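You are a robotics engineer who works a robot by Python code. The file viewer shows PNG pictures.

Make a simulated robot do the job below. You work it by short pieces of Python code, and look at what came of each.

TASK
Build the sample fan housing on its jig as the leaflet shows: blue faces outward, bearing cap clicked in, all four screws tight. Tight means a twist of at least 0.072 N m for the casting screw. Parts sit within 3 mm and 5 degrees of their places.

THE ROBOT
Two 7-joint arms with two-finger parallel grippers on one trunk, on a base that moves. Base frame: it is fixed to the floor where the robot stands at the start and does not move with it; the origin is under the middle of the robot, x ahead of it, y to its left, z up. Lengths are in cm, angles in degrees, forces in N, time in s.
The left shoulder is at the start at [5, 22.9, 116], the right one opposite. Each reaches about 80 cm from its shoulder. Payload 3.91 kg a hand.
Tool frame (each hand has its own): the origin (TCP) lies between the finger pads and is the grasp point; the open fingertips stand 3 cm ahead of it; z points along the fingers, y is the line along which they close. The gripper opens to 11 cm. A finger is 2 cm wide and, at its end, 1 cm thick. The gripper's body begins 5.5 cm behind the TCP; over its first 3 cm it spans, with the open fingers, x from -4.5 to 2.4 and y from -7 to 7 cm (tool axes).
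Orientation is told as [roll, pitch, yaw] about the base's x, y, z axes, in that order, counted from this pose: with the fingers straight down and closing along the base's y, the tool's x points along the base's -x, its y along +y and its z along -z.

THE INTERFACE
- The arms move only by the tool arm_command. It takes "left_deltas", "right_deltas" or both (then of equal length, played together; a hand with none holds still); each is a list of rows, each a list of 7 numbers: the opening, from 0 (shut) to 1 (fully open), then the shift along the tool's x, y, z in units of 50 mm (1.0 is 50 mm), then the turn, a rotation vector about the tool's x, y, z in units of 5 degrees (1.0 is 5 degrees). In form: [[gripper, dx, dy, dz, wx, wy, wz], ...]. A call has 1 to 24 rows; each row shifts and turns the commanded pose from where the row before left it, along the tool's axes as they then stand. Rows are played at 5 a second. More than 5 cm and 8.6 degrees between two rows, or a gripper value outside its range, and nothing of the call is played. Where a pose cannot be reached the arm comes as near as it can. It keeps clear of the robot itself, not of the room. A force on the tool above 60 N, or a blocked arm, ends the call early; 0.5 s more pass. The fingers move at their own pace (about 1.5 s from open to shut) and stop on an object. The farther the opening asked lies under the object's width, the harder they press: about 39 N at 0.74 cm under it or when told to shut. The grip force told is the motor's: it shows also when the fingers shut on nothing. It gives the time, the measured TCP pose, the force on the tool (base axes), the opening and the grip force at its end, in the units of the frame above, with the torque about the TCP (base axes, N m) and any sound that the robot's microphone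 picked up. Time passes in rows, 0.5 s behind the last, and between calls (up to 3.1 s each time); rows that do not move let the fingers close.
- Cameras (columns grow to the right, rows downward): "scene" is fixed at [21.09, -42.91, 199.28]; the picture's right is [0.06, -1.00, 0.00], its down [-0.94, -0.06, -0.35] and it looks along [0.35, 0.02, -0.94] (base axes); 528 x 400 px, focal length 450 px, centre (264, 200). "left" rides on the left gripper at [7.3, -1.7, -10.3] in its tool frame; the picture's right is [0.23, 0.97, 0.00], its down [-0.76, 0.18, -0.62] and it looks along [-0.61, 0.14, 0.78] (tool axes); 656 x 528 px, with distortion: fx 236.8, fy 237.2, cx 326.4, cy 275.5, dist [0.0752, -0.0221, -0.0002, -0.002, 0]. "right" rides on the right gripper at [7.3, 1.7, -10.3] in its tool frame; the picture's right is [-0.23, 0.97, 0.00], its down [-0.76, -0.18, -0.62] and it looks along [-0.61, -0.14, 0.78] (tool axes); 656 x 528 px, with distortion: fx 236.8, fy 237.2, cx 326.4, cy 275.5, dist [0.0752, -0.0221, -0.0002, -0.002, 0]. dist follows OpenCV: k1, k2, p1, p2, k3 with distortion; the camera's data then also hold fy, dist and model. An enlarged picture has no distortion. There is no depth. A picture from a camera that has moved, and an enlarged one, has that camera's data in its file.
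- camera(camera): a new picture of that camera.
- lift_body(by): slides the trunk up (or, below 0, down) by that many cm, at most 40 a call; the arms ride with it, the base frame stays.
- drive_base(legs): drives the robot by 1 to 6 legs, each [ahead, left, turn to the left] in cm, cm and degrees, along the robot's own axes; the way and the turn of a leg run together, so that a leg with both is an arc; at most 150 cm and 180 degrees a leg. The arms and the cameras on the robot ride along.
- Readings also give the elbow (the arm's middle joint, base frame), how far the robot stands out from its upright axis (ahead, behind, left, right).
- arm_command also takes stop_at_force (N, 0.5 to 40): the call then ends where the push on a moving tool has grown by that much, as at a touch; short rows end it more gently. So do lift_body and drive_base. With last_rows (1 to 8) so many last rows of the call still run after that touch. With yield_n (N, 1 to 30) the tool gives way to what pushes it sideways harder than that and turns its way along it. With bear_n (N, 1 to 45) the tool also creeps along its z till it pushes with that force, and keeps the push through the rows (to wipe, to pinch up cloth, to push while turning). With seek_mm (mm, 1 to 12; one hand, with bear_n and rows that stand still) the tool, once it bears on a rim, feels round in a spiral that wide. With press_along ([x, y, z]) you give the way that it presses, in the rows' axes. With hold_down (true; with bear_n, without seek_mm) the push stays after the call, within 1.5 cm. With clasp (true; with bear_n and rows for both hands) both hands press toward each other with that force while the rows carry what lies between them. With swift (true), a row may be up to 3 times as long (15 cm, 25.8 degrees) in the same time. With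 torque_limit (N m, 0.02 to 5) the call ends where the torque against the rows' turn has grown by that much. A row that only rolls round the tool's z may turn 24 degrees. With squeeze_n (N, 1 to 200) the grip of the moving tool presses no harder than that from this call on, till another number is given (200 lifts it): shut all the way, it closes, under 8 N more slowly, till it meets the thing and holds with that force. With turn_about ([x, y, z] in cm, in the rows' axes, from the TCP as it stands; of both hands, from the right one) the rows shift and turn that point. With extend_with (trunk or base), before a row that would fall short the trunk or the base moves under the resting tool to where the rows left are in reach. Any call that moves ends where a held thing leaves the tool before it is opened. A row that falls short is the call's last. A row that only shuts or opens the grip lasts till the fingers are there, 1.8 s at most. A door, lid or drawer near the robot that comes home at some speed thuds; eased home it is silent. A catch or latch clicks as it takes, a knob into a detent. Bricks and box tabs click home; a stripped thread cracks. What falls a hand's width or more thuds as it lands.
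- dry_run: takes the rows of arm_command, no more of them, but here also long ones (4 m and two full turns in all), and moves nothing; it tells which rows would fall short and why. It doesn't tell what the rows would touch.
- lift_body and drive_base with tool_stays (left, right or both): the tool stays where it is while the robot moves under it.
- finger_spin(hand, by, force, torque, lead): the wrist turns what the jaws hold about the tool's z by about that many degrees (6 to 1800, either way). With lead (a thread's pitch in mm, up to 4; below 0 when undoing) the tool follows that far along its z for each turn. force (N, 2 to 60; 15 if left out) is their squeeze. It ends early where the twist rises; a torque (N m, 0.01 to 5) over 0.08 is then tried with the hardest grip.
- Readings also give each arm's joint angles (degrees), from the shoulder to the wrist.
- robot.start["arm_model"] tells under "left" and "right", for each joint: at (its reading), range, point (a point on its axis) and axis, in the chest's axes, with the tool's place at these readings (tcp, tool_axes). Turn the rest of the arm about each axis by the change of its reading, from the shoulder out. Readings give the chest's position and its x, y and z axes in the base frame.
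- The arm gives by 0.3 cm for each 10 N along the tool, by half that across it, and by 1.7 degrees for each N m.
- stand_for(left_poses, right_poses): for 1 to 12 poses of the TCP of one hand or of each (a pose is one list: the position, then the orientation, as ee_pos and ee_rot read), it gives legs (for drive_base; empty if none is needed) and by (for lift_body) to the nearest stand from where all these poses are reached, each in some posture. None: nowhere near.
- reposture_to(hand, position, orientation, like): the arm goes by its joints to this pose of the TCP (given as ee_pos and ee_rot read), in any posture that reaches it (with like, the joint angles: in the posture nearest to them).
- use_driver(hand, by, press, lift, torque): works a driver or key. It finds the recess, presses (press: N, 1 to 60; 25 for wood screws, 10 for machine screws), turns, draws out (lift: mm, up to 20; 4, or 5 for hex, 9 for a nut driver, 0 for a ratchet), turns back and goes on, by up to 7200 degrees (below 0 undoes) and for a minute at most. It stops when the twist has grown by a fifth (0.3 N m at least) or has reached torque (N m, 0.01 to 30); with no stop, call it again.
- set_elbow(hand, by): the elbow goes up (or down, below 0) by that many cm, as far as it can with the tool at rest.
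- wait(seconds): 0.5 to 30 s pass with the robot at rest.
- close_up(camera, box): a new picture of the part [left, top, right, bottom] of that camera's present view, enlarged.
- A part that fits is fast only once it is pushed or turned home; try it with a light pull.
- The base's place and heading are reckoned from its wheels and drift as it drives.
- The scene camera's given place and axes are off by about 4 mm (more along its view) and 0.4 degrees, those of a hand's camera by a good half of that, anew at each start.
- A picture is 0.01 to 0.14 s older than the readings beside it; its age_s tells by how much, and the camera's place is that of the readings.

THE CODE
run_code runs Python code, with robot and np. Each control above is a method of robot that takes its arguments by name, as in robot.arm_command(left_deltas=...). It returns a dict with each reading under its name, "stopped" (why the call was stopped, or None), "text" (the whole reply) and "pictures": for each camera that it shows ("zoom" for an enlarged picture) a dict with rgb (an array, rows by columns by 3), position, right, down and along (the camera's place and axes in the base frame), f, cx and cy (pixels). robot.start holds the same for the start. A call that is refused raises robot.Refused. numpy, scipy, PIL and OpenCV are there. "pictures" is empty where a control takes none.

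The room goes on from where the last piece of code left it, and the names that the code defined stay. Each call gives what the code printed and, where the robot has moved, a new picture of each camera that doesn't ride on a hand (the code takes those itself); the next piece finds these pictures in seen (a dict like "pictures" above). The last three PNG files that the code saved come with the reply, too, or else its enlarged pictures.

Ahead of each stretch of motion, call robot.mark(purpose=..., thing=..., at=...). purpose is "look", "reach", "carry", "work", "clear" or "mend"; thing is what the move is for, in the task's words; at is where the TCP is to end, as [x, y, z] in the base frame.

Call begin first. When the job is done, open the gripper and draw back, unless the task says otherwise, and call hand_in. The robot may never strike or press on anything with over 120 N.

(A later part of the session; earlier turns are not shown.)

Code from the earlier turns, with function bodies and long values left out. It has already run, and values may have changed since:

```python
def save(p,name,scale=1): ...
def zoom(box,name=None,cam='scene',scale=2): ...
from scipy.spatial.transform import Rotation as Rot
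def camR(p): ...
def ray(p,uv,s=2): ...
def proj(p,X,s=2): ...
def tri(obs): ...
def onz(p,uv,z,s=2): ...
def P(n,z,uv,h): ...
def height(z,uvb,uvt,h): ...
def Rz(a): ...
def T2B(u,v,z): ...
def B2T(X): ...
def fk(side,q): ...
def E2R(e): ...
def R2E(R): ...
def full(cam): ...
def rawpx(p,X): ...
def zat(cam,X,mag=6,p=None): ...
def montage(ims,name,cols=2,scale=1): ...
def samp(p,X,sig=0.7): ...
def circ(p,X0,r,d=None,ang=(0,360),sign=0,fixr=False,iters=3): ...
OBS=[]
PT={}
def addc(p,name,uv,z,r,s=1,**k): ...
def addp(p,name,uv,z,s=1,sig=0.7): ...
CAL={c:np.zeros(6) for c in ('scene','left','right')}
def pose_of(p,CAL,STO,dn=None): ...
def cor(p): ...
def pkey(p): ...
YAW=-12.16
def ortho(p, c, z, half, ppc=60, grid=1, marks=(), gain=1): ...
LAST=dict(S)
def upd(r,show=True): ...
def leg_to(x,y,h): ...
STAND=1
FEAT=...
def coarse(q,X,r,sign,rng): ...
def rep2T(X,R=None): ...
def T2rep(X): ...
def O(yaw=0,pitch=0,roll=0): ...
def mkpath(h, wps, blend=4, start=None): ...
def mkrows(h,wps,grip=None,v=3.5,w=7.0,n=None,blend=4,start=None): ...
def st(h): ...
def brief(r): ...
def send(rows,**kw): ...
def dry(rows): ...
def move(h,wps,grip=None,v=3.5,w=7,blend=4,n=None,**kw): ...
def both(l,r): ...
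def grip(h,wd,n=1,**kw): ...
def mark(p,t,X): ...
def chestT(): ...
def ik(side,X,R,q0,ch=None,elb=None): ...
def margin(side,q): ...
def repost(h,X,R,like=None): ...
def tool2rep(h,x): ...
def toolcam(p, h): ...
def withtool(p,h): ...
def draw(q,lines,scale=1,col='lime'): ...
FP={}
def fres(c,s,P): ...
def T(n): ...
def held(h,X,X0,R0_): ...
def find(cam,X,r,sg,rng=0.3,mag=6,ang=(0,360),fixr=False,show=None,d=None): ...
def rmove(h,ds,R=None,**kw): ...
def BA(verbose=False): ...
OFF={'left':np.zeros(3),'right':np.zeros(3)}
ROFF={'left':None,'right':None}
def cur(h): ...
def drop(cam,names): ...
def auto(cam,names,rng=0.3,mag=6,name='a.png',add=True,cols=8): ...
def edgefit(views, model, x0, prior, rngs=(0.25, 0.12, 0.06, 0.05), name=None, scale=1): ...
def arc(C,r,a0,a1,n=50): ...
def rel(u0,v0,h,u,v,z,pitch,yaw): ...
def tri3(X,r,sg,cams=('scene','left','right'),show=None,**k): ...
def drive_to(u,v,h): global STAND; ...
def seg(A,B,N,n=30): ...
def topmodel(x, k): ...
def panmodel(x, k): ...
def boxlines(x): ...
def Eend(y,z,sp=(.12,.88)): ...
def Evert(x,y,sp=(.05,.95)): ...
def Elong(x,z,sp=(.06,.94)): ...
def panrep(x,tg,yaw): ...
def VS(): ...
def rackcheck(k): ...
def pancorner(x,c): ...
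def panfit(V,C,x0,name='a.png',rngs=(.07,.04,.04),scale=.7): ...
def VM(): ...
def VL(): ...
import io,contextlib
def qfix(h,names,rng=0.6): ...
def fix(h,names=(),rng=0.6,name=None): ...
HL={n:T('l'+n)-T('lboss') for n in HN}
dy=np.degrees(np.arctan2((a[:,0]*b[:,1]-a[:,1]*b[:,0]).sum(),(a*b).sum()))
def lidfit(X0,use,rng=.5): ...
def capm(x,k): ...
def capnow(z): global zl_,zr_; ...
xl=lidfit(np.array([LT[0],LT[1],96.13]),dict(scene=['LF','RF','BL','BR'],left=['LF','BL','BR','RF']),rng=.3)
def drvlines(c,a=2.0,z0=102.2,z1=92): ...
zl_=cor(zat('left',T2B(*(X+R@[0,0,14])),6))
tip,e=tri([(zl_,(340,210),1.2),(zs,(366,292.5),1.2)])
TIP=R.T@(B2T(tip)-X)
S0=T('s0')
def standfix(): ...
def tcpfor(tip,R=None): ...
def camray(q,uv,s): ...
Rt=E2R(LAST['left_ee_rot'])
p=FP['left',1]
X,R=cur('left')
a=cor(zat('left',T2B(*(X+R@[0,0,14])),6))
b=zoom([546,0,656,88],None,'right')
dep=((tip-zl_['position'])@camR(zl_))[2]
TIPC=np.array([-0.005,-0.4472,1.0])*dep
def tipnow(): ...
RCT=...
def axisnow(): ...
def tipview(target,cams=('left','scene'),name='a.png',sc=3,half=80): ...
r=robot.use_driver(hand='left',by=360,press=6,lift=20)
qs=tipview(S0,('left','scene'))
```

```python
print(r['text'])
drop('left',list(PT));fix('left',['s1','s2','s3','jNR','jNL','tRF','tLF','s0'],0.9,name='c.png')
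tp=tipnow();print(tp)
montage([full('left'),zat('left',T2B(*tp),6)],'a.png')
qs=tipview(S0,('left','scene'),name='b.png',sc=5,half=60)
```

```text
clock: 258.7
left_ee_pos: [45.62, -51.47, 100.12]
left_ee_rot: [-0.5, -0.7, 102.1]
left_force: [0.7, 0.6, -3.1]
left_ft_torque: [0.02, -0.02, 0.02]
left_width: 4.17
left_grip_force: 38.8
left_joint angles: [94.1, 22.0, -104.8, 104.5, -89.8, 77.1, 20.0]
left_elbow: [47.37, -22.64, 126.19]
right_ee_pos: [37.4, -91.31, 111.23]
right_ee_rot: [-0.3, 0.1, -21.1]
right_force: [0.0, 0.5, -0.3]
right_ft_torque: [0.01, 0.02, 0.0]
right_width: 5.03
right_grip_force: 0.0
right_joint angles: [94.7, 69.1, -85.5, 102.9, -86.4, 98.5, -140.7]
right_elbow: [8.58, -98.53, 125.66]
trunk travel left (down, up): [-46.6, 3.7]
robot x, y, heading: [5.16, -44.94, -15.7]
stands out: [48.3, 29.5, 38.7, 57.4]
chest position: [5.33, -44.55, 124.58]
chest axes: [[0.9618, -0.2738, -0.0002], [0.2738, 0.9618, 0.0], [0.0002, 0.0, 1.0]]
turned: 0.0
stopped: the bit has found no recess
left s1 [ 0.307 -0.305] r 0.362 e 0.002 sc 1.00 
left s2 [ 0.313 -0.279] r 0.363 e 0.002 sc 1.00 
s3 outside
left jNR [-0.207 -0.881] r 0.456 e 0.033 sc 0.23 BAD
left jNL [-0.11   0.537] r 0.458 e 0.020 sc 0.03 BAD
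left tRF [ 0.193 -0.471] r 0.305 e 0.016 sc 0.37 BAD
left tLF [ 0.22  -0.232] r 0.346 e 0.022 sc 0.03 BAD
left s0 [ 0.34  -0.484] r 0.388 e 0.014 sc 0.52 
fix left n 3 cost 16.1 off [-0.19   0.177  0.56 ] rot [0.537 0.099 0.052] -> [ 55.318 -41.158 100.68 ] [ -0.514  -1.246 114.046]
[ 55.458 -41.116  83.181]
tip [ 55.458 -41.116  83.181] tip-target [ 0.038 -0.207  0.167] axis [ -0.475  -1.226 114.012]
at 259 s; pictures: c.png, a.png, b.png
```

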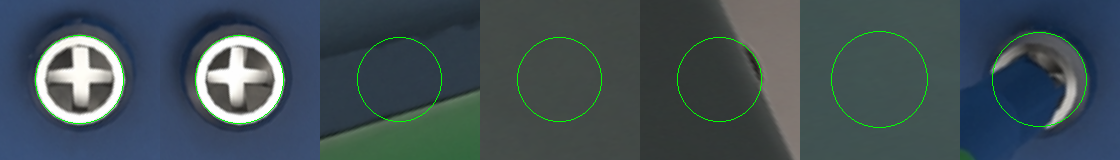

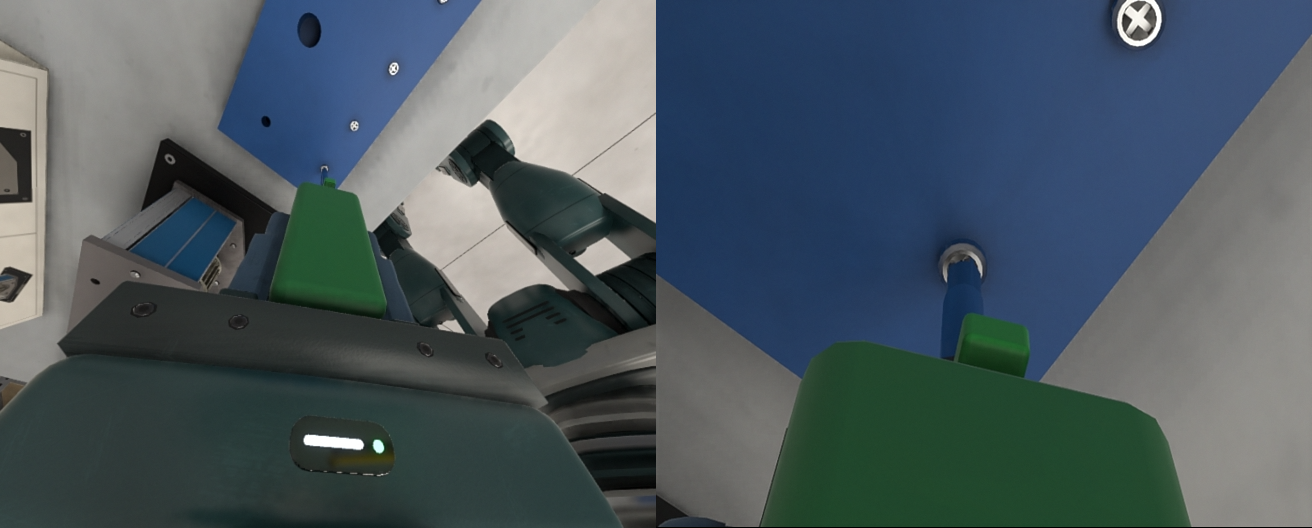

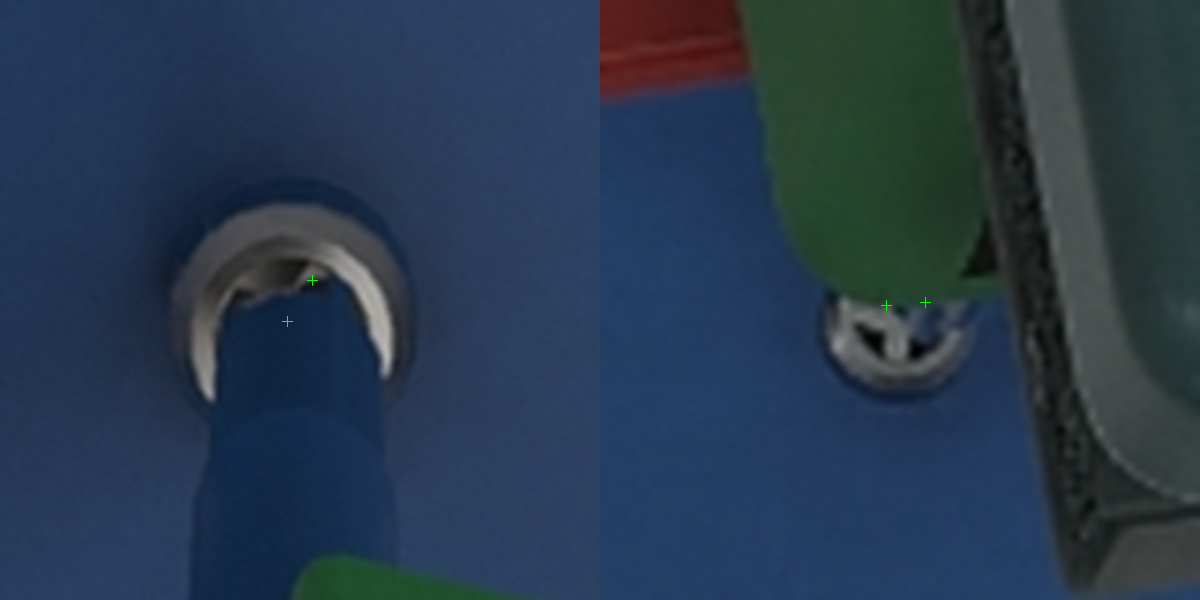

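```python
drop('left',list(PT))
PT['tBR']=T2B(*(xl[:3]+Rz(dy+xl[5])@HL['BR']));PT['tBL']=T2B(*(xl[:3]+Rz(dy+xl[5])@HL['BL']));PT['tLF']=T2B(*(xl[:3]+Rz(dy+xl[5])@HL['LF']));PT['tRF']=T2B(*(xl[:3]+Rz(dy+xl[5])@HL['RF']))
auto('scene',['s1','s2','s3','jNR','jNL','tLF','tRF'],0.25,add=False,name='b.png')
fix('left',['s1','s2','jFR','tBR'],0.7,name='c.png')
qs=tipview(S0,('left','scene'),name='a.png',sc=5,half=50)
print(B2T(onz(qs['scene'][0],(0,0),83,qs['scene'][1])))
```

```text
scene s1 [-0.01   0.018] r 0.364 e 0.013 sc 0.99 
scene s2 [0.002 0.014] r 0.366 e 0.012 sc 0.98 
scene s3 [0.001 0.018] r 0.369 e 0.009 sc 0.97 
scene jNR [0.002 0.008] r 0.481 e 0.010 sc 1.00 
scene jNL [-0.003  0.004] r 0.482 e 0.010 sc 1.00 
scene tLF [-0.262 -0.051] r 0.367 e 0.025 sc 0.08 BAD
scene tRF [-0.29  -0.046] r 0.290 e 0.016 sc 0.25 BAD
left s1 [ 0.308 -0.305] r 0.361 e 0.002 sc 1.00 
left s2 [ 0.312 -0.279] r 0.364 e 0.002 sc 1.00 
left jFR [ 0.259 -0.364] r 0.477 e 0.004 sc 1.00 
left tBR [ 0.245 -0.498] r 0.317 e 0.004 sc 1.00 
fix left n 4 cost 3.2 off [-0.302  0.292  0.125] rot [ 0.003 -0.015  0.026] -> [ 55.206 -41.043 100.245] [ -0.516  -0.7   114.02 ]
tip [ 55.414 -41.152  82.748] tip-target [-0.006 -0.243 -0.266] axis [ -0.474  -0.68  113.986]
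[ 56.421 -39.27   83.   ]
at 259 s; pictures: b.png, c.png, a.png
```

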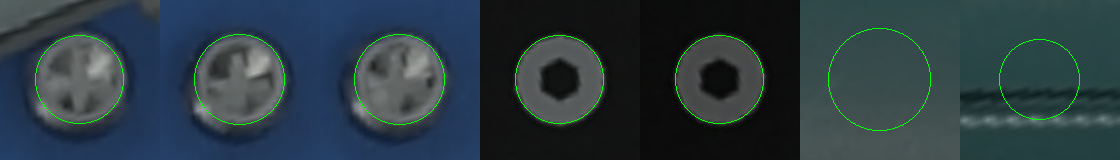

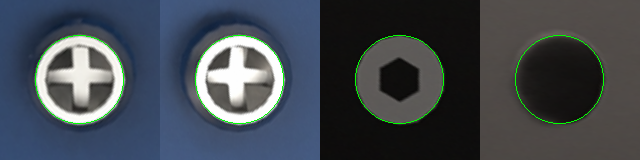

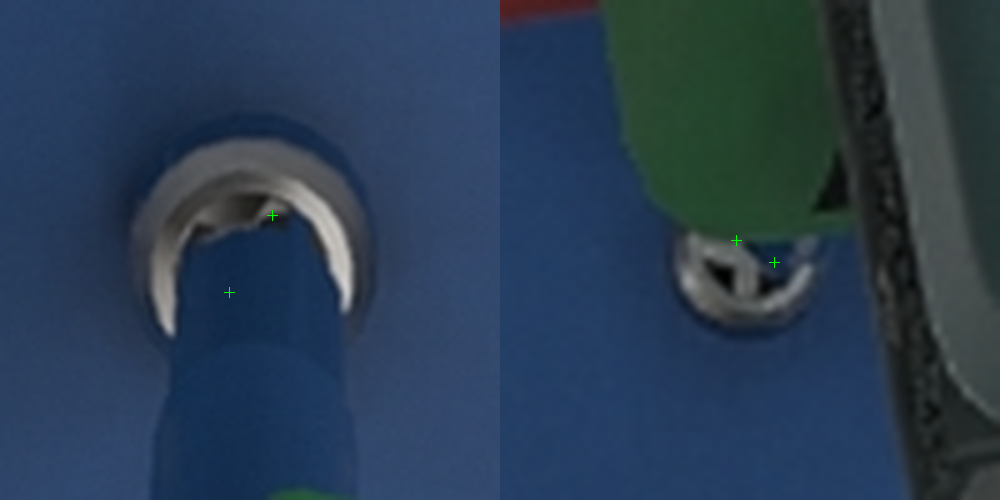

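```python
def tipmove(ds,Rn=None,**kw):
    # shifts of the tip; the tool ends in the true orientation Rn
    X,R=cur('left');Ra=axisnow();Q=np.eye(3) if Rn is None else Rn@Ra.T;arm=Ra@TIP
    w=[(X+np.array(d,float)+arm-Q@arm,Q@R) for d in ds];return move('left',w,**kw)
TIP=np.array([.22,-.13,17.47])
tg=S0+[-.06,-.02,0];tp=tipnow()
mark('mend','casting screw',tcpfor(tg+[0,0,.9]))
X,R=cur('left');Ra=axisnow();Q=O(114)@Ra.T;arm=Ra@TIP
r=move('left',[(X+[0,0,.5],R),(X+(tg+[0,0,.9]-tp)+arm-Q@arm,Q@R)],v=.4,blend=.2)
qfix('left',['s1','s2','jFR','tBR'],0.7)
qs=tipview(S0,('left','scene'),name='a.png',sc=5,half=50)
montage([ortho(qs[c][0],S0,S0[2],.8,250,0,[(S0[0],S0[1],.366)]) for c in qs],'b.png')
```

```text
> left joints allow a turn about the tool's z of: [190.0, -150.0]
left T [ 55.184 -40.649 101.315] [  0.1    -0.3   113.994] F [ 0.629 -0.069 -3.5  ] M [0.013 0.034 0.02 ] w 4.17 gf 39.1 q [95.0, 23.4, -103.7, 105.3, -88.4, 77.7, 19.1]
fix left n 4 cost 3.7 off [-0.339  0.345  0.092] rot [-0.04  -0.05   0.015] -> [ 55.147 -40.596 101.282] [  0.06   -0.251 114.009]
tip [ 55.349 -40.925  83.886] tip-target [-0.071 -0.016  0.872] axis [  0.049  -0.367 113.972]
at 260 s; pictures: scene, a.png, b.png
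```

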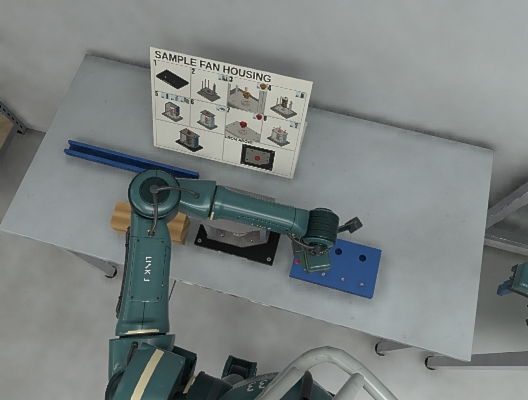

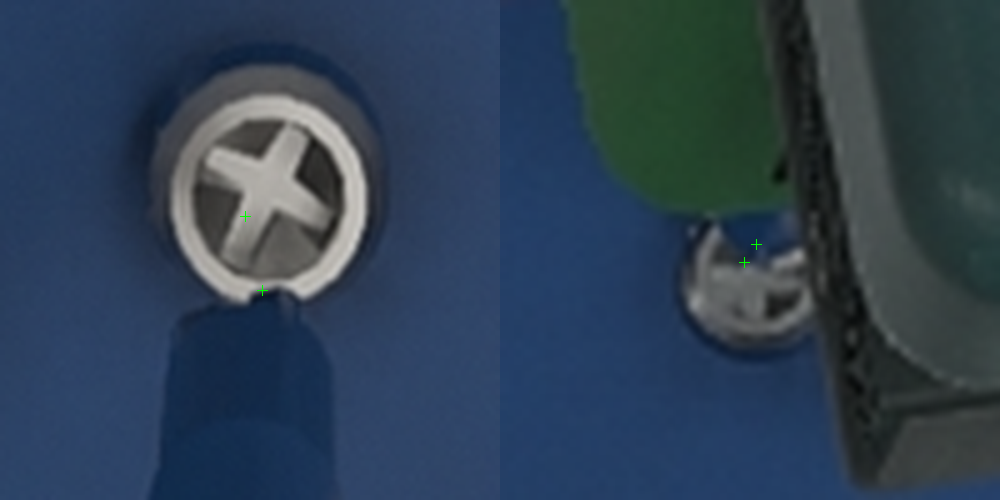

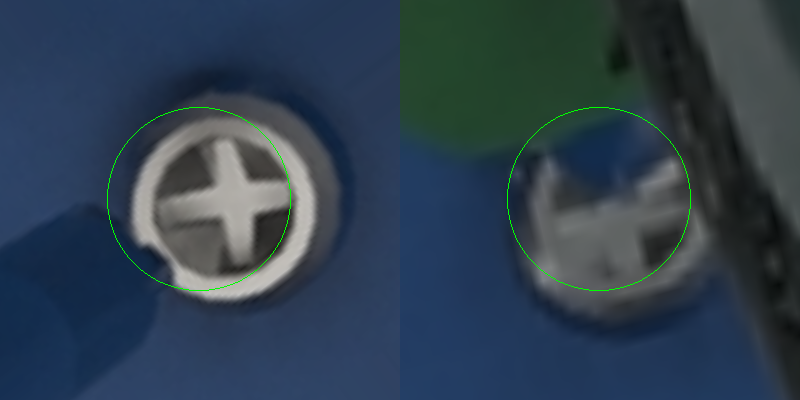

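```python
tg=np.array([55.37,-40.98,82.9]);tp=tipnow()
mark('work','casting screw',tcpfor(tg+[0,0,-.3],O(101)))
r=tipmove([tg+[0,0,.3]-tp],O(101),v=.3,w=4)
qfix('left',['s1','s2','jFR','tBR'],0.7);qs=tipview(tg,('left','scene'),name='a.png',sc=4,half=50)
```

```text
> left joints allow a turn about the tool's z of: [170.0, -160.0]
left T [ 55.09  -40.567 100.572] [ -0.2     0.1   101.194] F [-0.14   0.174 -2.7  ] M [ 0.002 -0.01   0.02 ] w 4.17 gf 39.3 q [94.2, 23.5, -104.0, 105.7, -89.9, 77.0, 6.8]
left tBR [ 0.323 -0.42 ] r 0.283 e 0.016 sc 0.66 BAD
fix left n 3 cost 1.6 off [-0.231  0.168  0.13 ] rot [ 0.13   0.193 -0.045] -> [ 55.198 -40.743 100.61 ] [ -0.005  -0.026 101.149]
tip [ 55.374 -41.008  83.248] tip-target [ 0.004 -0.028  0.348] axis [ -0.017  -0.088 101.089]
at 261 s; pictures: scene, a.png
```

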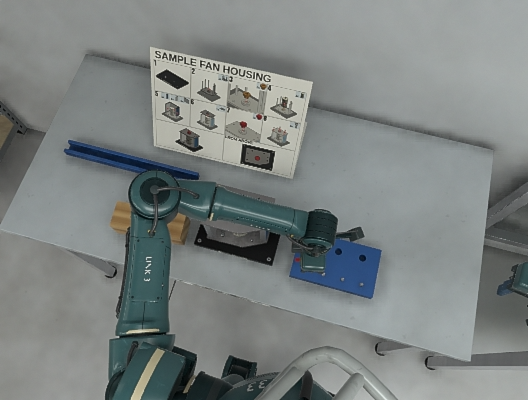

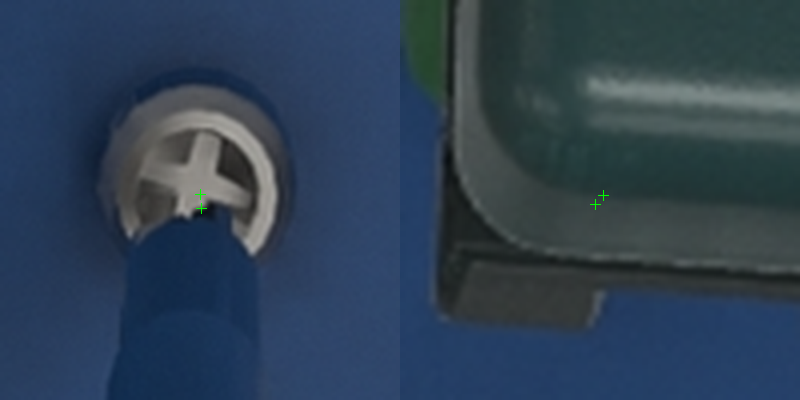

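```python
r=send({'left':[[0,0,0,0,0,0,0]]*6},bear_n=5)
qfix('left',['s1','s2','jFR'],0.7);qs=tipview(tg,('left',),name='a.png',sc=4,half=50)
```

```text
> left_mean force: [-0.1, 0.23, -1.15]
  > right_mean force: [0.14, -0.1, 0.16]
  > left joints allow a turn about the tool's z of: [170.0, -160.0]
left T [ 55.197 -40.785 100.02 ] [ -0.2     0.    101.294] F [-0.217  0.056 -0.1  ] M [ 0.09   0.009 -0.01 ] w 4.17 gf 39.0 q [93.4, 23.3, -104.5, 105.4, -90.7, 76.5, 7.0]
fix left n 0 cost 0.0 off [0. 0. 0.] rot [0. 0. 0.] -> [ 55.428 -40.953  99.89 ] [ -0.2     0.    101.294]
tip [ 55.536 -41.294  82.395] tip-target [ 0.166 -0.314 -0.505] axis [ -0.201  -0.006 101.246]
at 264 s; pictures: scene, a.png
```

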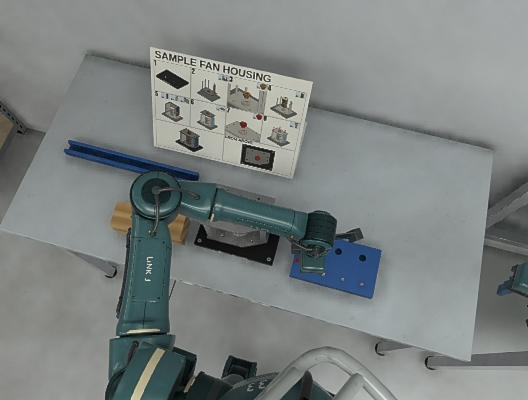

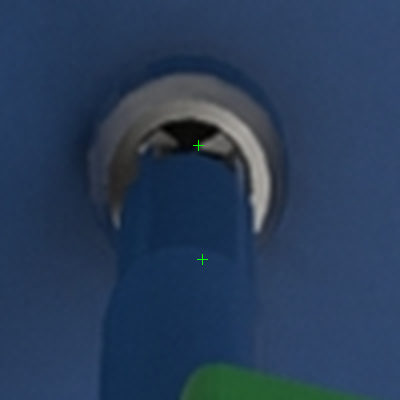

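```python
qfix('left',['s1','s2','jFR'],0.7);print(tipnow())
mark('carry','casting screw',cur('left')[0]+[0,0,3])
r=rmove('left',[(0,0,3.0)],v=.5)
qfix('left',['s1','s2','jFR'],0.7);qs=tipview(tg,('left','scene'),name='a.png',sc=4,half=60)
```

```text
fix left n 3 cost 1.5 off [-0.158  0.247  0.079] rot [ 0.113  0.175 -0.019] -> [ 55.269 -40.706  99.969] [ -0.024  -0.11  101.274]
[ 55.32  -41.024  82.463]
  > left joints allow a turn about the tool's z of: [170.0, -190.0]
left T [ 55.253 -40.679 102.769] [ -0.2     0.1   101.294] F [ 0.182 -0.37  -2.9  ] M [-0.008 -0.012  0.   ] w 4.17 gf 39.4 q [96.0, 24.0, -102.2, 106.2, -87.7, 79.0, 6.6]
fix left n 3 cost 1.6 off [-0.269  0.136  0.098] rot [ 0.152  0.2   -0.034] -> [ 55.142 -40.79  102.788] [  0.003  -0.049 101.26 ]
tip [ 55.388 -40.984  85.308] tip-target [ 0.018 -0.004  2.408] axis [  0.018  -0.131 101.186]
at 266 s; pictures: scene, a.png
```

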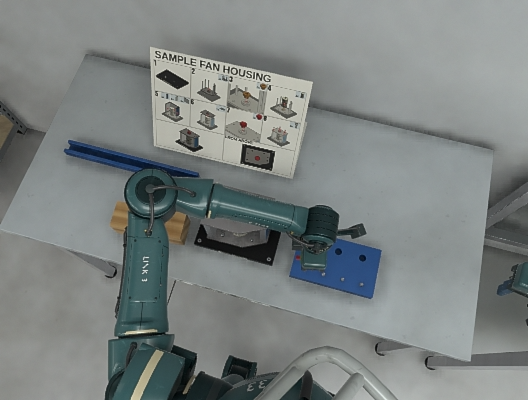

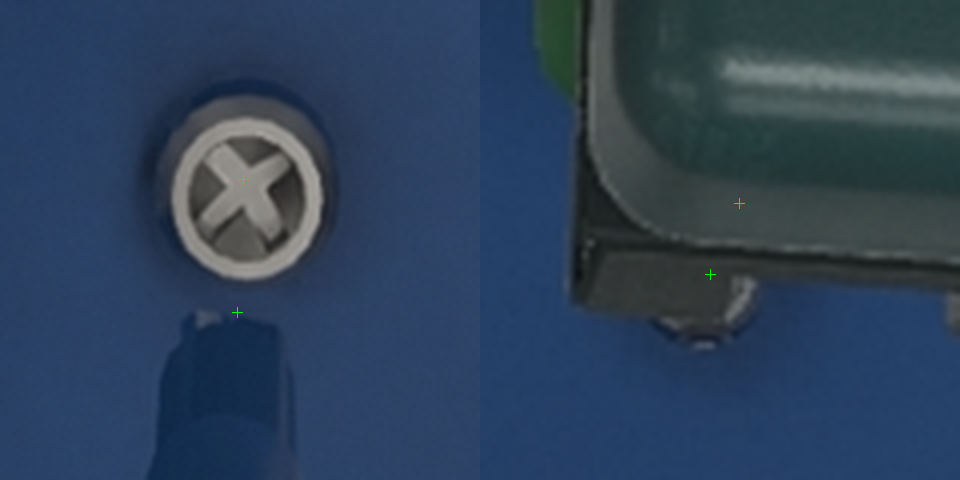

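```python
sh=[];Y,_=find('left',S0-[0,0,.05],.366,-1,rng=.2,show=sh)
mark('mend','casting screw',tcpfor(Y-[0,0,.35],O(101)))
tp=tipnow();d=Y-tp
r=tipmove([d+[0,0,.35]],v=.6);qfix('left',['s1','s2','jFR'],0.7);tp=tipnow();print(tp-Y)
d=Y-tp
r=tipmove([[d[0],d[1],-.15],[d[0],d[1],d[2]-.6]],v=.06,blend=.05,stop_at_force=3.5)
qfix('left',['s1','s2','jFR'],0.7);qs=tipview(Y,('left',),name='a.png',sc=4,half=50)
```

```text
find left [ 55.322 -40.924  82.964] d [-0.098 -0.015] r 0.364 e 0.002
  > left joints allow a turn about the tool's z of: [170.0, -160.0]
left T [ 55.079 -40.732 100.768] [ -0.2     0.1   101.294] F [-0.671  0.265 -4.   ] M [0.01  0.002 0.   ] w 4.17 gf 39.1 q [93.9, 23.7, -103.7, 105.9, -90.1, 77.3, 7.1]
fix left n 3 cost 1.0 off [-0.11   0.166  0.16 ] rot [ 0.138  0.073 -0.075] -> [ 55.238 -40.701 100.83 ] [ -0.125  -0.036 101.219]
[-0.073 -0.068  0.271]
  > left joints allow a turn about the tool's z of: [170.0, -160.0]
left T [ 55.343 -40.618  99.92 ] [ -0.2     0.1   101.294] F [-0.502 -0.517 -0.6  ] M [-0.015  0.068  0.   ] w 4.17 gf 39.0 q [93.0, 23.6, -104.2, 105.4, -90.9, 76.7, 6.7]
fix left n 3 cost 1.8 off [-0.103  0.275  0.192] rot [ 0.147  0.099 -0.013] -> [ 55.351 -40.509  99.952] [ -0.099  -0.045 101.281]
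tip [ 55.369 -40.892  82.454] tip-target [ 0.047  0.032 -0.51 ] axis [  0.014  -0.194 101.179]
at 271 s; pictures: scene, a.png
```

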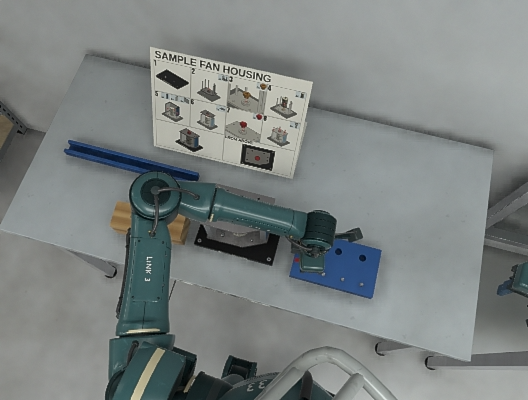

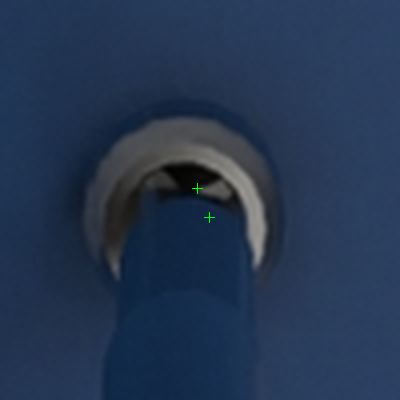

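```python
r=rmove('left',[(0.02,-.01,.75)],v=.07)
qfix('left',['s1','s2','jFR'],0.7);qs=tipview(S0,('left','scene'),name='a.png',sc=4,half=50)
```

```text
> left joints allow a turn about the tool's z of: [170.0, -160.0]
left T [ 55.304 -40.58  100.582] [ -0.2     0.1   101.294] F [ 0.782  0.169 -4.1  ] M [-0.024  0.015 -0.01 ] w 4.17 gf 39.4 q [93.6, 23.8, -103.7, 105.9, -90.4, 77.3, 6.9]
fix left n 3 cost 1.9 off [-0.193  0.276  0.146] rot [ 0.189  0.142 -0.035] -> [ 55.213 -40.58  100.536] [ -0.055  -0.087 101.259]
tip [ 55.323 -40.897  83.073] tip-target [-0.097  0.012  0.059] axis [ -0.048  -0.058 101.196]
at 274 s; pictures: scene, a.png
```

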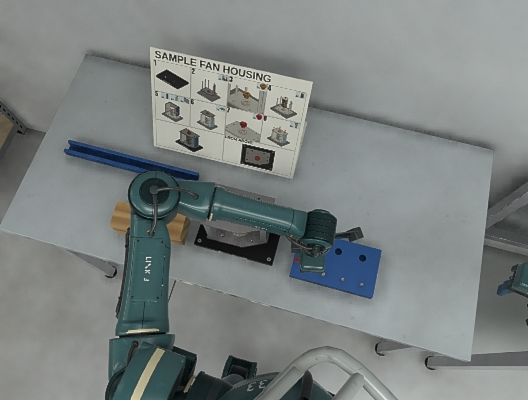

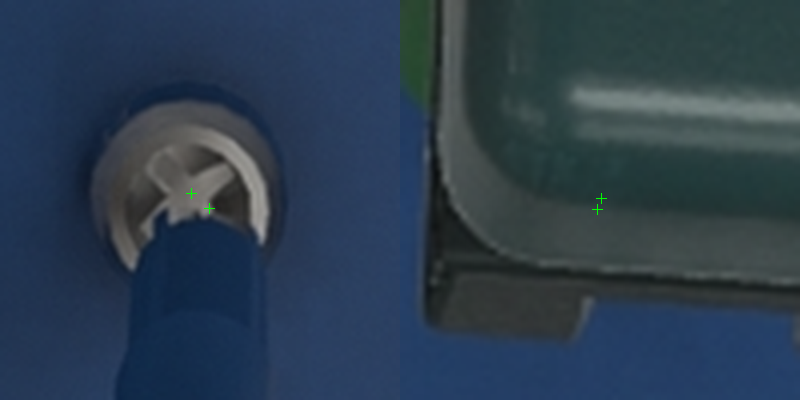

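```python
X,R=cur('left');mark('mend','electric driver',(60,4,119))
rows={'left':mkrows('left',[(X+[0,0,8],R),((X[0],X[1]+2,119.5),None),((57.3,-17.9,119.5),O(176))],v=3.2,blend=5)}
d=dry(rows)
if 'every row' in d['text']:
    send(rows);drive_to(19,-24,0)
    auto('left',['jNL','jFL','tLF','tBL'],1.0,name='a.png');auto('right',['s1','s2','s3','jNR','jFR'],1.0,name='c.png');standfix();fix('left');fix('right')
    montage([full('left'),full('right')],'b.png')
```

```text
dry: every row is in reach
  > left joints allow a turn about the tool's z of: [220.0, -120.0]
left T [ 57.503 -17.533 119.556] [  0.3     0.2   175.894] F [-0.705 -0.05  -3.   ] M [0.013 0.034 0.   ] w 4.17 gf 39.6 q [117.8, 60.4, -98.5, 108.4, -71.9, 100.3, 48.6]
[3.78716753026712, 19.42357070441214, 3.8062914437828237]
robot [ 19.274 -24.225   0.   ] [13.69, -27.26, -12.1]
left T [ 60.709   3.888 119.33 ] [  0.3     0.1   179.594] F [ 0.405  0.496 -3.6  ] M [ 0.014 -0.017  0.01 ] w 4.17 gf 39.3 q [117.7, 60.4, -98.5, 108.4, -71.9, 100.3, 48.4]
right T [ 62.874 -60.345 111.31 ] [-0.2    0.2   -5.406] F [-0.447 -0.301  1.   ] M [0.029 0.006 0.02 ] w 5.03 gf 0.2 q [94.7, 69.1, -85.5, 102.9, -86.4, 98.5, -140.7]
left jNL [0.273 0.003] r 0.482 e 0.007 sc 1.00 
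left jFL [ 0.283 -0.01 ] r 0.479 e 0.007 sc 1.00 
left tLF [ 0.28  -0.026] r 0.336 e 0.005 sc 1.00 
left tBL [ 0.277 -0.038] r 0.332 e 0.006 sc 1.00 
right s1 [ 0.311 -0.512] r 0.363 e 0.003 sc 1.00 
right s2 [ 0.307 -0.512] r 0.363 e 0.003 sc 1.00 
right s3 [ 0.308 -0.508] r 0.365 e 0.002 sc 1.00 
jNR outside
right jFR [ 0.326 -0.517] r 0.481 e 0.007 sc 1.00 
stand [-0.226 -0.289 -0.359]
fix left n 4 cost 1.2 off [-0.027 -0.252 -0.054] rot [-0.13   0.015  0.156] -> [ 60.404   3.968 119.276] [  0.43    0.114 179.657]
fix right n 4 cost 0.7 off [ 0.088  0.168 -0.023] rot [0.046 0.015 0.127] -> [ 62.581 -59.849 111.287] [-0.16   0.228 -5.371]
at 280 s; pictures: scene, a.png, c.png, b.png
```

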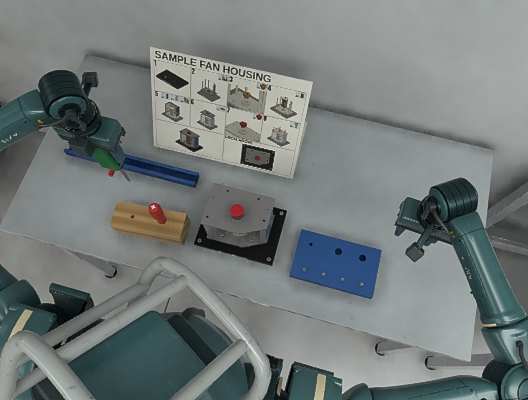

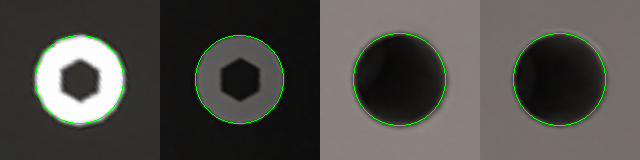

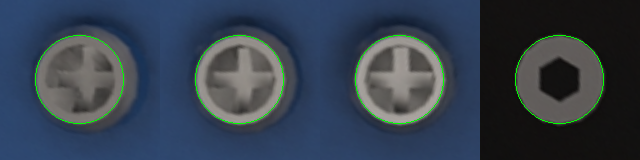

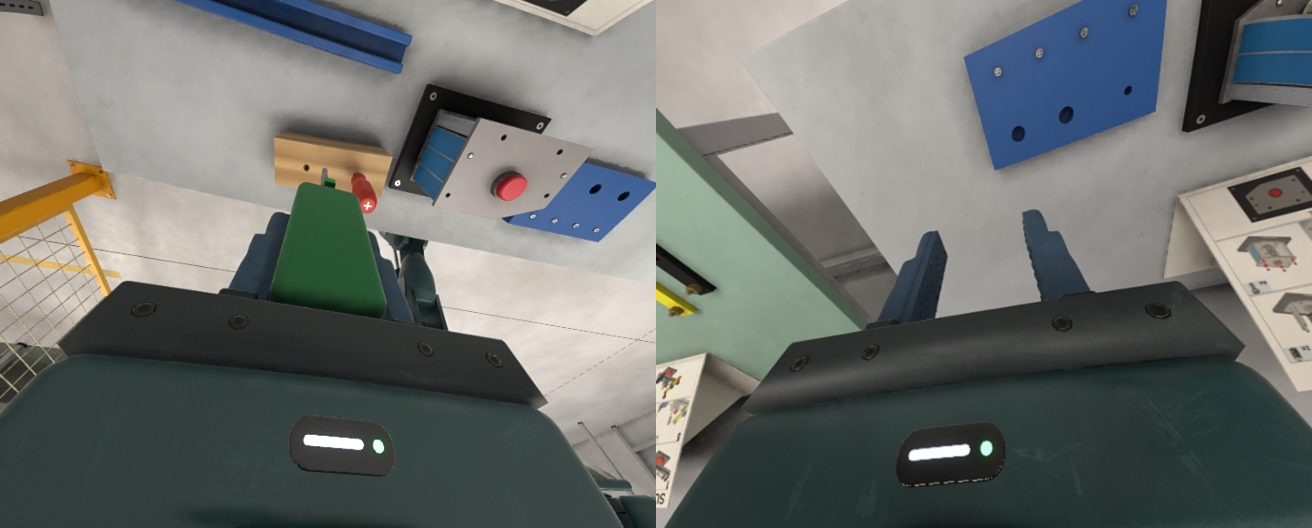

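```python
CT={h:(toolcam(FP[h,1],h)['position'],camR(toolcam(FP[h,1],h))) for h in ('left','right')};print(CT['left'][0],CT['right'][0])
def vis(h):
    q=cor(full(h));R=camR(q)@CT[h][1].T;return B2T(q['position']-R@CT[h][0]),Rz(-YAW)@R
def vfix(h,names,rng=.6):
    for k in range(3):
        b=io.StringIO()
        with contextlib.redirect_stdout(b): fix(h,names,rng)
        L=b.getvalue().strip().split('\n');good=sum(l.startswith(h) and 'BAD' not in l for l in L)
        if int(L[-1].split()[3])>=good:break
    X,R=vis(h);X0,R0_=rep2T(LAST[h+'_ee_pos'],E2R(LAST[h+'_ee_rot']));OFF[h]=X-X0;ROFF[h]=(tuple(LAST[h+'_ee_pos']),R@R0_.T)
    print('vfix',h,' '.join(L[-1].split()[2:6]),'bad',[l.split()[1] for l in L if 'BAD' in l],X,R2E(R),'off',OFF[h])
# empty tray holes as further landmarks
sh=[]
for n,X,r_ in [('hrot',(62.42,-40.92,82.5),.46),('hbush',(62.42,-48.45,82.5),.98),('hcap',(62.4,-54.95,82.5),.98)]:
    Y,o=find('right',np.array(X),r_,1,rng=.1,show=sh,d=.12);Y2,o2=find('scene',np.array(X),r_,1,rng=.1,show=sh,d=.12);Y3,o3=find('left',np.array(X),r_,1,rng=.2,show=sh,d=.12);print(B2T(tri([o,o2,o3])[0]))
S0n,_=find('scene',S0-[0,0,.03],.366,-1,rng=.15,show=sh)
montage(sh,'c.png',10,.6)
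mark('reach','casting screw',(S0n[0],S0n[1],85.5))
rows={'right':mkrows('right',[((S0n[0],S0n[1],94),O(0)),((S0n[0],S0n[1],87.2),O(0))],grip=2.6,v=3.0,blend=6)}
d=dry(rows)
if 'every row' in d['text']:
    send(rows);vfix('right',['s1','s2','s3','jNR','jNL']);montage([full('right'),zat('right',T2B(*S0n),5)],'b.png')
```

```text
[  7.293  -1.432 -10.368] [  7.164   1.726 -10.196]
find right [ 62.425 -40.881  82.5  ] d [0.005 0.039] r 0.453 e 0.003
find scene [ 62.435 -40.928  82.5  ] d [ 0.015 -0.008] r 0.449 e 0.007
find left [ 62.604 -40.776  82.5  ] d [0.184 0.144] r 0.462 e 0.022
[ 62.501 -40.887  82.385]
find right [ 62.408 -48.387  82.5  ] d [-0.012  0.063] r 0.950 e 0.004
find scene [ 62.416 -48.416  82.5  ] d [-0.004  0.034] r 0.944 e 0.008
find left [ 62.381 -48.61   82.5  ] d [-0.039 -0.16 ] r 0.947 e 0.010
[ 62.384 -48.416  82.656]
find right [ 62.396 -54.894  82.5  ] d [-0.004  0.056] r 0.950 e 0.003
find scene [ 62.406 -54.914  82.5  ] d [0.006 0.036] r 0.946 e 0.007
find left [ 62.372 -55.112  82.5  ] d [-0.028 -0.162] r 0.944 e 0.011
[ 62.374 -54.901  82.654]
find scene [ 55.406 -40.829  82.984] d [-0.014  0.08 ] r 0.367 e 0.011
dry: every row is in reach
  > right joints allow a turn about the tool's z of: [320.0, -70.0]
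right T [ 55.462 -40.986  86.967] [0.1   0.3   0.001] F [-0.629  0.069  0.1  ] M [ 0.006  0.022 -0.01 ] w 2.66 gf 0.0 q [68.1, 46.3, -100.5, 113.3, -115.0, 72.7, -107.9]
vfix right n 4 cost 0.9 bad [] [ 55.31  -41.287  87.037] [0.262 0.272 0.04 ] off [-0.064 -0.134  0.047]
at 283 s; pictures: scene, c.png, b.png
```

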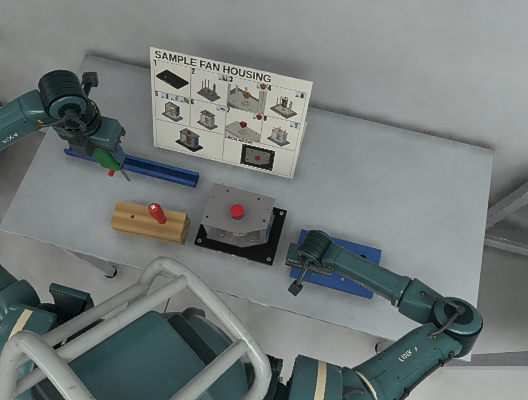

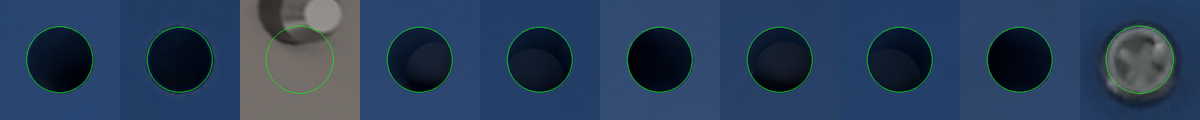

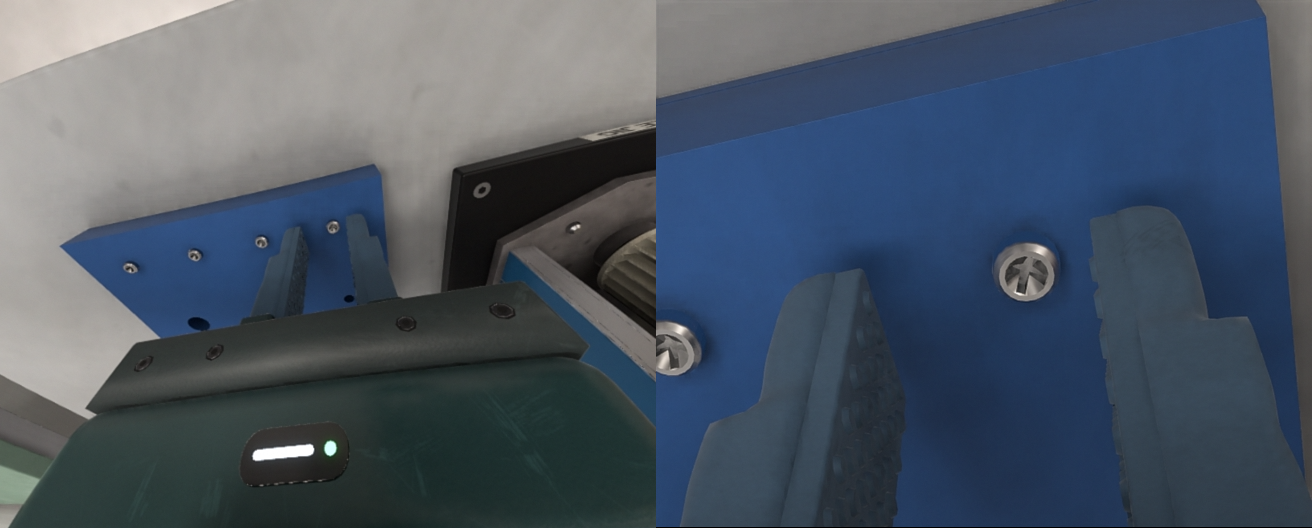

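```python
for n,X,r_ in [('hrot',(62.43,-40.91,82.53),.45),('hbush',(62.41,-48.41,82.53),.95),('hcap',(62.40,-54.905,82.53),.95)]: PT[n]=T2B(*X);FEAT[n]=(r_,1)
r=move('right',[((55.41,-40.86,86.3),O(0)),((55.41,-40.86,85.45),O(0))],v=.2,blend=.2,stop_at_force=2.5)
vfix('right',['s1','s2','s3','jNR']);montage([zat('right',T2B(*S0n),6)],'a.png')
```

```text
> right joints allow a turn about the tool's z of: [320.0, -70.0]
  > stopped in row 10 (right hand): the force on the tool changed by as much as was asked; the commanded pose now lies on the row's line, as far along as the tool got
STOPPED stopped in row 10 (right hand): the force on the tool changed by as much as was asked; the commanded pose now lies on the row's line, as far along as the tool got
right T [ 55.344 -40.718  85.617] [-0.    -0.3   -0.099] F [ 0.28  -0.349  0.1  ] M [0.045 0.03  0.01 ] w 2.66 gf 0.3 q [66.6, 44.5, -101.2, 111.6, -117.3, 71.6, -106.8]
vfix right n 4 cost 0.3 bad [] [ 55.345 -40.686  85.618] [-0.023 -0.277  0.039] off [-0.063 -0.102  0.048]
at 286 s; pictures: scene, a.png
```

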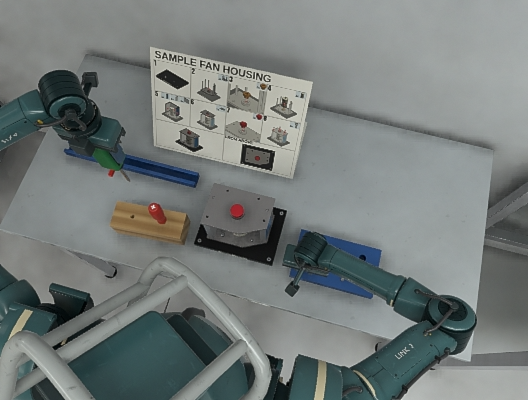

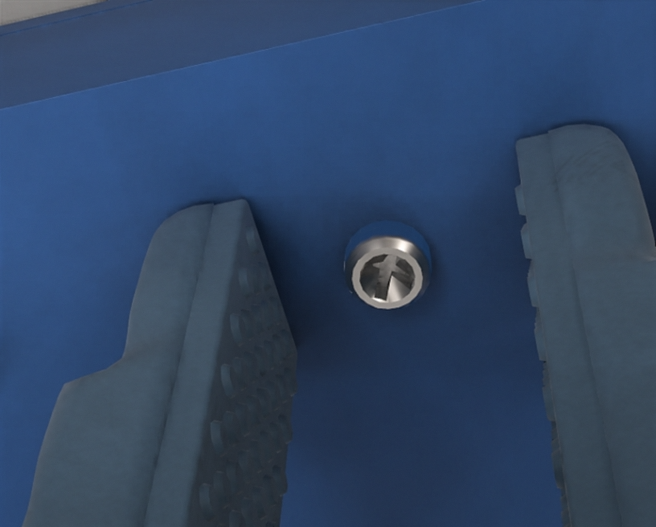

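```python
X,R=cur('right')
rows=mkrows('right',[(X+[0.03,-.13,.02],R)],grip=1.6)+[[0,0,0,0,0,0,0]]
r=send({'right':rows},squeeze_n=14)
mark('carry','casting screw',(T('tLF')[0],T('tLF')[1],99))
if .6<LAST['right_width']<1.1:
    r=rmove('right',[(0,0,3.5)],v=.7)
vfix('right',['s1','s2','s3','jNR']);X,R=cur('right')
zr_=cor(zat('right',T2B(*(X+R@[0,0,3])),6));zs=cor(zat('scene',T2B(*(X+R@[0,0,3])),6));montage([zr_,zs],'a.png')
```

```text
> right joints allow a turn about the tool's z of: [320.0, -70.0]
right T [ 55.328 -40.802  85.748] [-0.1   -0.2   -0.099] F [-0.069 -0.629  0.   ] M [ 0.022 -0.006 -0.01 ] w 0.79 gf 26.2 q [66.6, 44.7, -101.2, 111.6, -117.2, 71.6, -107.1]
  > right joints allow a turn about the tool's z of: [310.0, -70.0]
right T [ 55.491 -40.748  89.208] [-0.1   -0.3   -0.099] F [0.391 0.084 0.   ] M [0.006 0.022 0.01 ] w 0.82 gf 26.0 q [69.9, 46.4, -99.2, 115.6, -113.8, 75.3, -106.7]
vfix right n 4 cost 0.3 bad [] [ 55.391 -40.824  89.101] [-0.02  -0.276  0.029] off [-0.164 -0.177 -0.059]
at 289 s; pictures: scene, a.png
```

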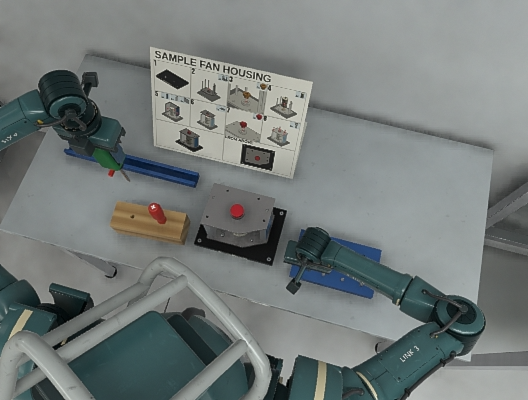

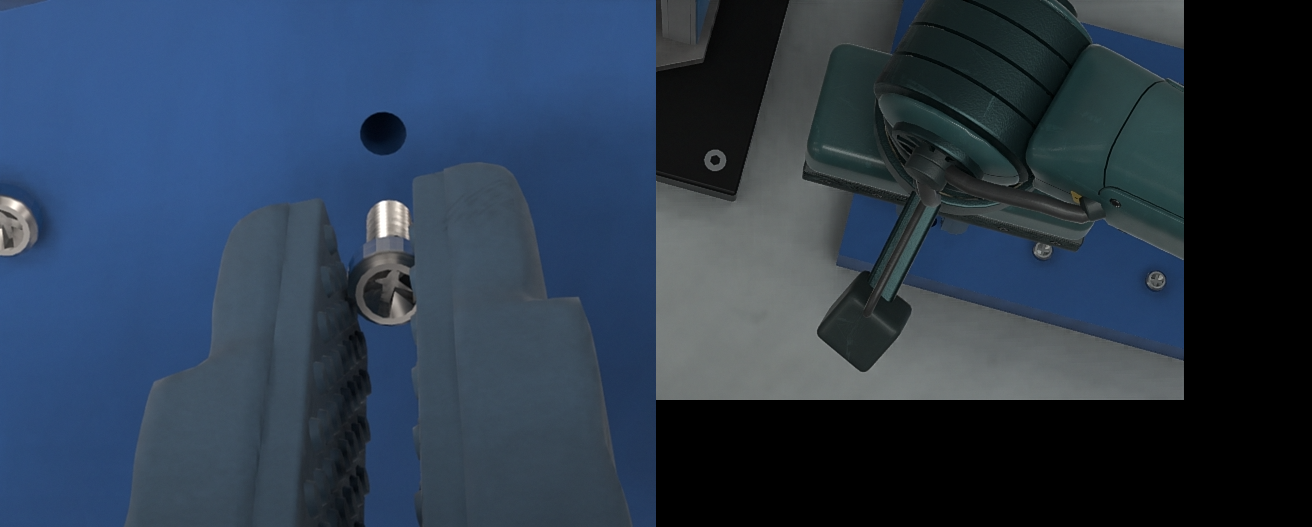

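```python
Y,_=find('right',np.array([S0[0],S0[1],82.56]),.32,1,rng=.15);PT['h0']=T2B(*Y);FEAT['h0']=(.32,1)
def carry_screw(hole,oh=np.array([0,-.15,0.]),zh=100.6):
    X,R=cur('right');H=T('t'+hole);t=np.array([H[0],H[1],zh])-oh+OFF['right']
    rows={'right':mkrows('right',[((X[0],X[1],103.5),None),((t[0],t[1],103.5),O(0)),(t,O(0))],v=3.0,blend=5)}
    d=dry(rows)
    if 'every row' in d['text']: send(rows)
def crop(q,Xt,hf):
    c0=proj(q,T2B(*Xt),1).round().astype(int);x0,y0=min(max(c0[0]-hf,0),q['rgb'].shape[1]-2*hf),min(max(c0[1]-hf,0),q['rgb'].shape[0]-2*hf)
    q2={k:v for k,v in q.items() if not k.startswith('_f')};q2.update(rgb=q['rgb'][y0:y0+2*hf,x0:x0+2*hf].copy(),cx=q['cx']-x0,cy=q['cy']-y0);return q2
def screwviews(hole,L=1.7):
    X,R=cur('right');c=X+R@[0,0,3+L*.6];H=T('t'+hole);qs={};ims=[]
    for cam,hf in (('right',120),('left',60),('scene',40)):
        q=crop(cor(zat(cam,T2B(*c),6,cor(full(cam)))),c,hf);s=240/hf;qs[cam]=(q,s);ims.append(draw(q,[T2B(*H),[T2B(*(X+R@[0,0,3])),T2B(*(X+R@[0,0,3+L]))]],s))
    montage(ims,'a.png',3);return qs
carry_screw('LF')
vfix('right',['jNL','jNR','tLF','tRF','tBL','tBR','s1']);vfix('left',['jNL','jFL','jFR','tLF','tBL'])
qs=screwviews('LF')
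```

```text
find right [ 55.439 -40.913  82.56 ] d [ 0.02  -0.003] r 0.285 e 0.002
dry: every row is in reach
  > right joints allow a turn about the tool's z of: [270.0, -70.0]
right T [ 58.665 -14.59  100.431] [-0.4    0.    -0.099] F [ 0.259 -0.251  1.   ] M [0.006 0.022 0.   ] w 0.82 gf 26.1 q [83.0, -1.1, -91.5, 84.9, -97.0, 88.4, -93.9]
vfix right n 7 cost 42.6 bad [] [ 58.799 -14.621 100.415] [-0.235 -0.124  0.029] off [-0.029 -0.209 -0.075]
vfix left n 5 cost 1.9 bad [] [ 60.106   4.017 119.197] [  0.485   0.079 179.675] off [-0.32  -0.181 -0.153]
at 293 s; pictures: scene, a.png
```

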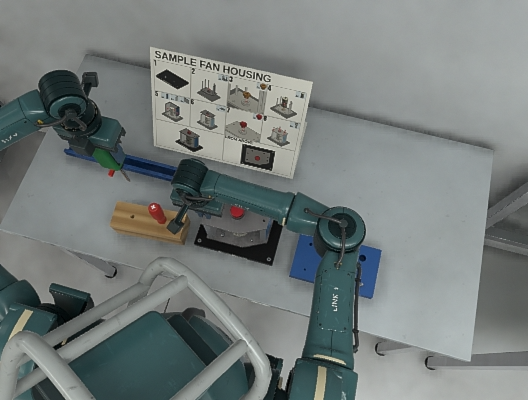

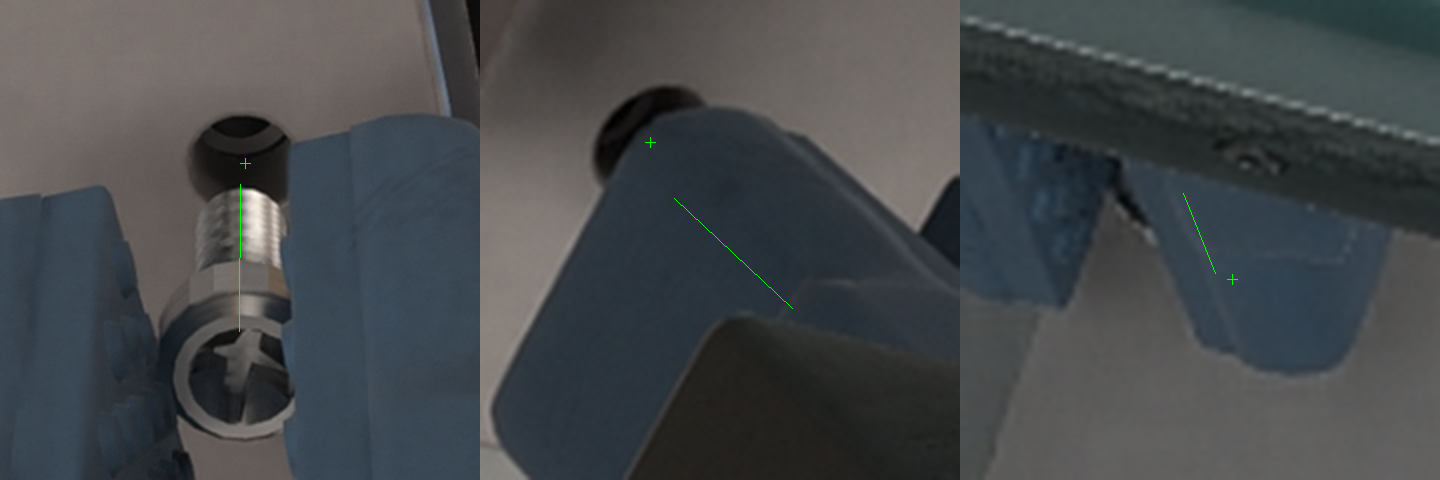

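```python
FEAT['h0']=(.285,1)
def prune(h,thr=.035):
    for it in range(3):
        k=pkey(full(h));ob=[o for o in OBS if pkey(o[0])==k]
        e=[np.linalg.norm(proj(cor(p),PT[n],1)-uv)*np.linalg.norm(PT[n]-p['position'])/p['f']*((PT[n]-p['position'])@p['along']/np.linalg.norm(PT[n]-p['position']))**2 for p,n,uv,sg in ob]
        if len(ob)<=3 or max(e)<thr: break
        bad=ob[int(np.argmax(e))];print('prune',bad[1],round(max(e),3));OBS[:]=[o for o in OBS if o is not bad];vfix(h,[])
prune('right')
def screwinhand(name='a.png'):
    X,R=cur('right');q=cor(zat('right',T2B(*(X+R@[0,0,3.3])),6));q=crop(q,X+R@[0,0,3.5],100)
    def m(x,k):
        C=X+R@np.array([x[0],x[1],x[2]]) if k[0]==0 else X+R@np.array([x[0],x[4],x[2]+x[3]])
        return arc(C,[.366,.235][k[0]],k[1],k[2])
    x=edgefit([(q,(0,130,370),-1),(q,(1,125,215),-1)],m,[0,0,2.65,1.7,0],[.2,.2,.05,.3,.2],rngs=(.1,.06,.03,.03),name=name,scale=2.5)
    return x
xs=screwinhand();X,R=cur('right');H,_=find('right',T('tLF'),.323,1,rng=0,ang=(150,290),fixr=True);print(X+R@[xs[0],xs[4],xs[2]+xs[3]]-T('tLF'))
```

```text
prune tBL 0.254
vfix right n 6 cost 2.8 bad [] [ 58.793 -14.606 100.419] [-0.256 -0.14   0.033] off [-0.035 -0.194 -0.071]
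edgefit [-0.093  0.002  2.679  1.689 -0.016] sd [0.071 0.021 0.126 0.024 0.019] med px [0.19, 0.18]
find right [ 58.961 -14.653  95.168] d [ 0.011 -0.006] r 0.323 e 0.003
[-0.053  0.005  0.884]
at 293 s; pictures: a.png
```

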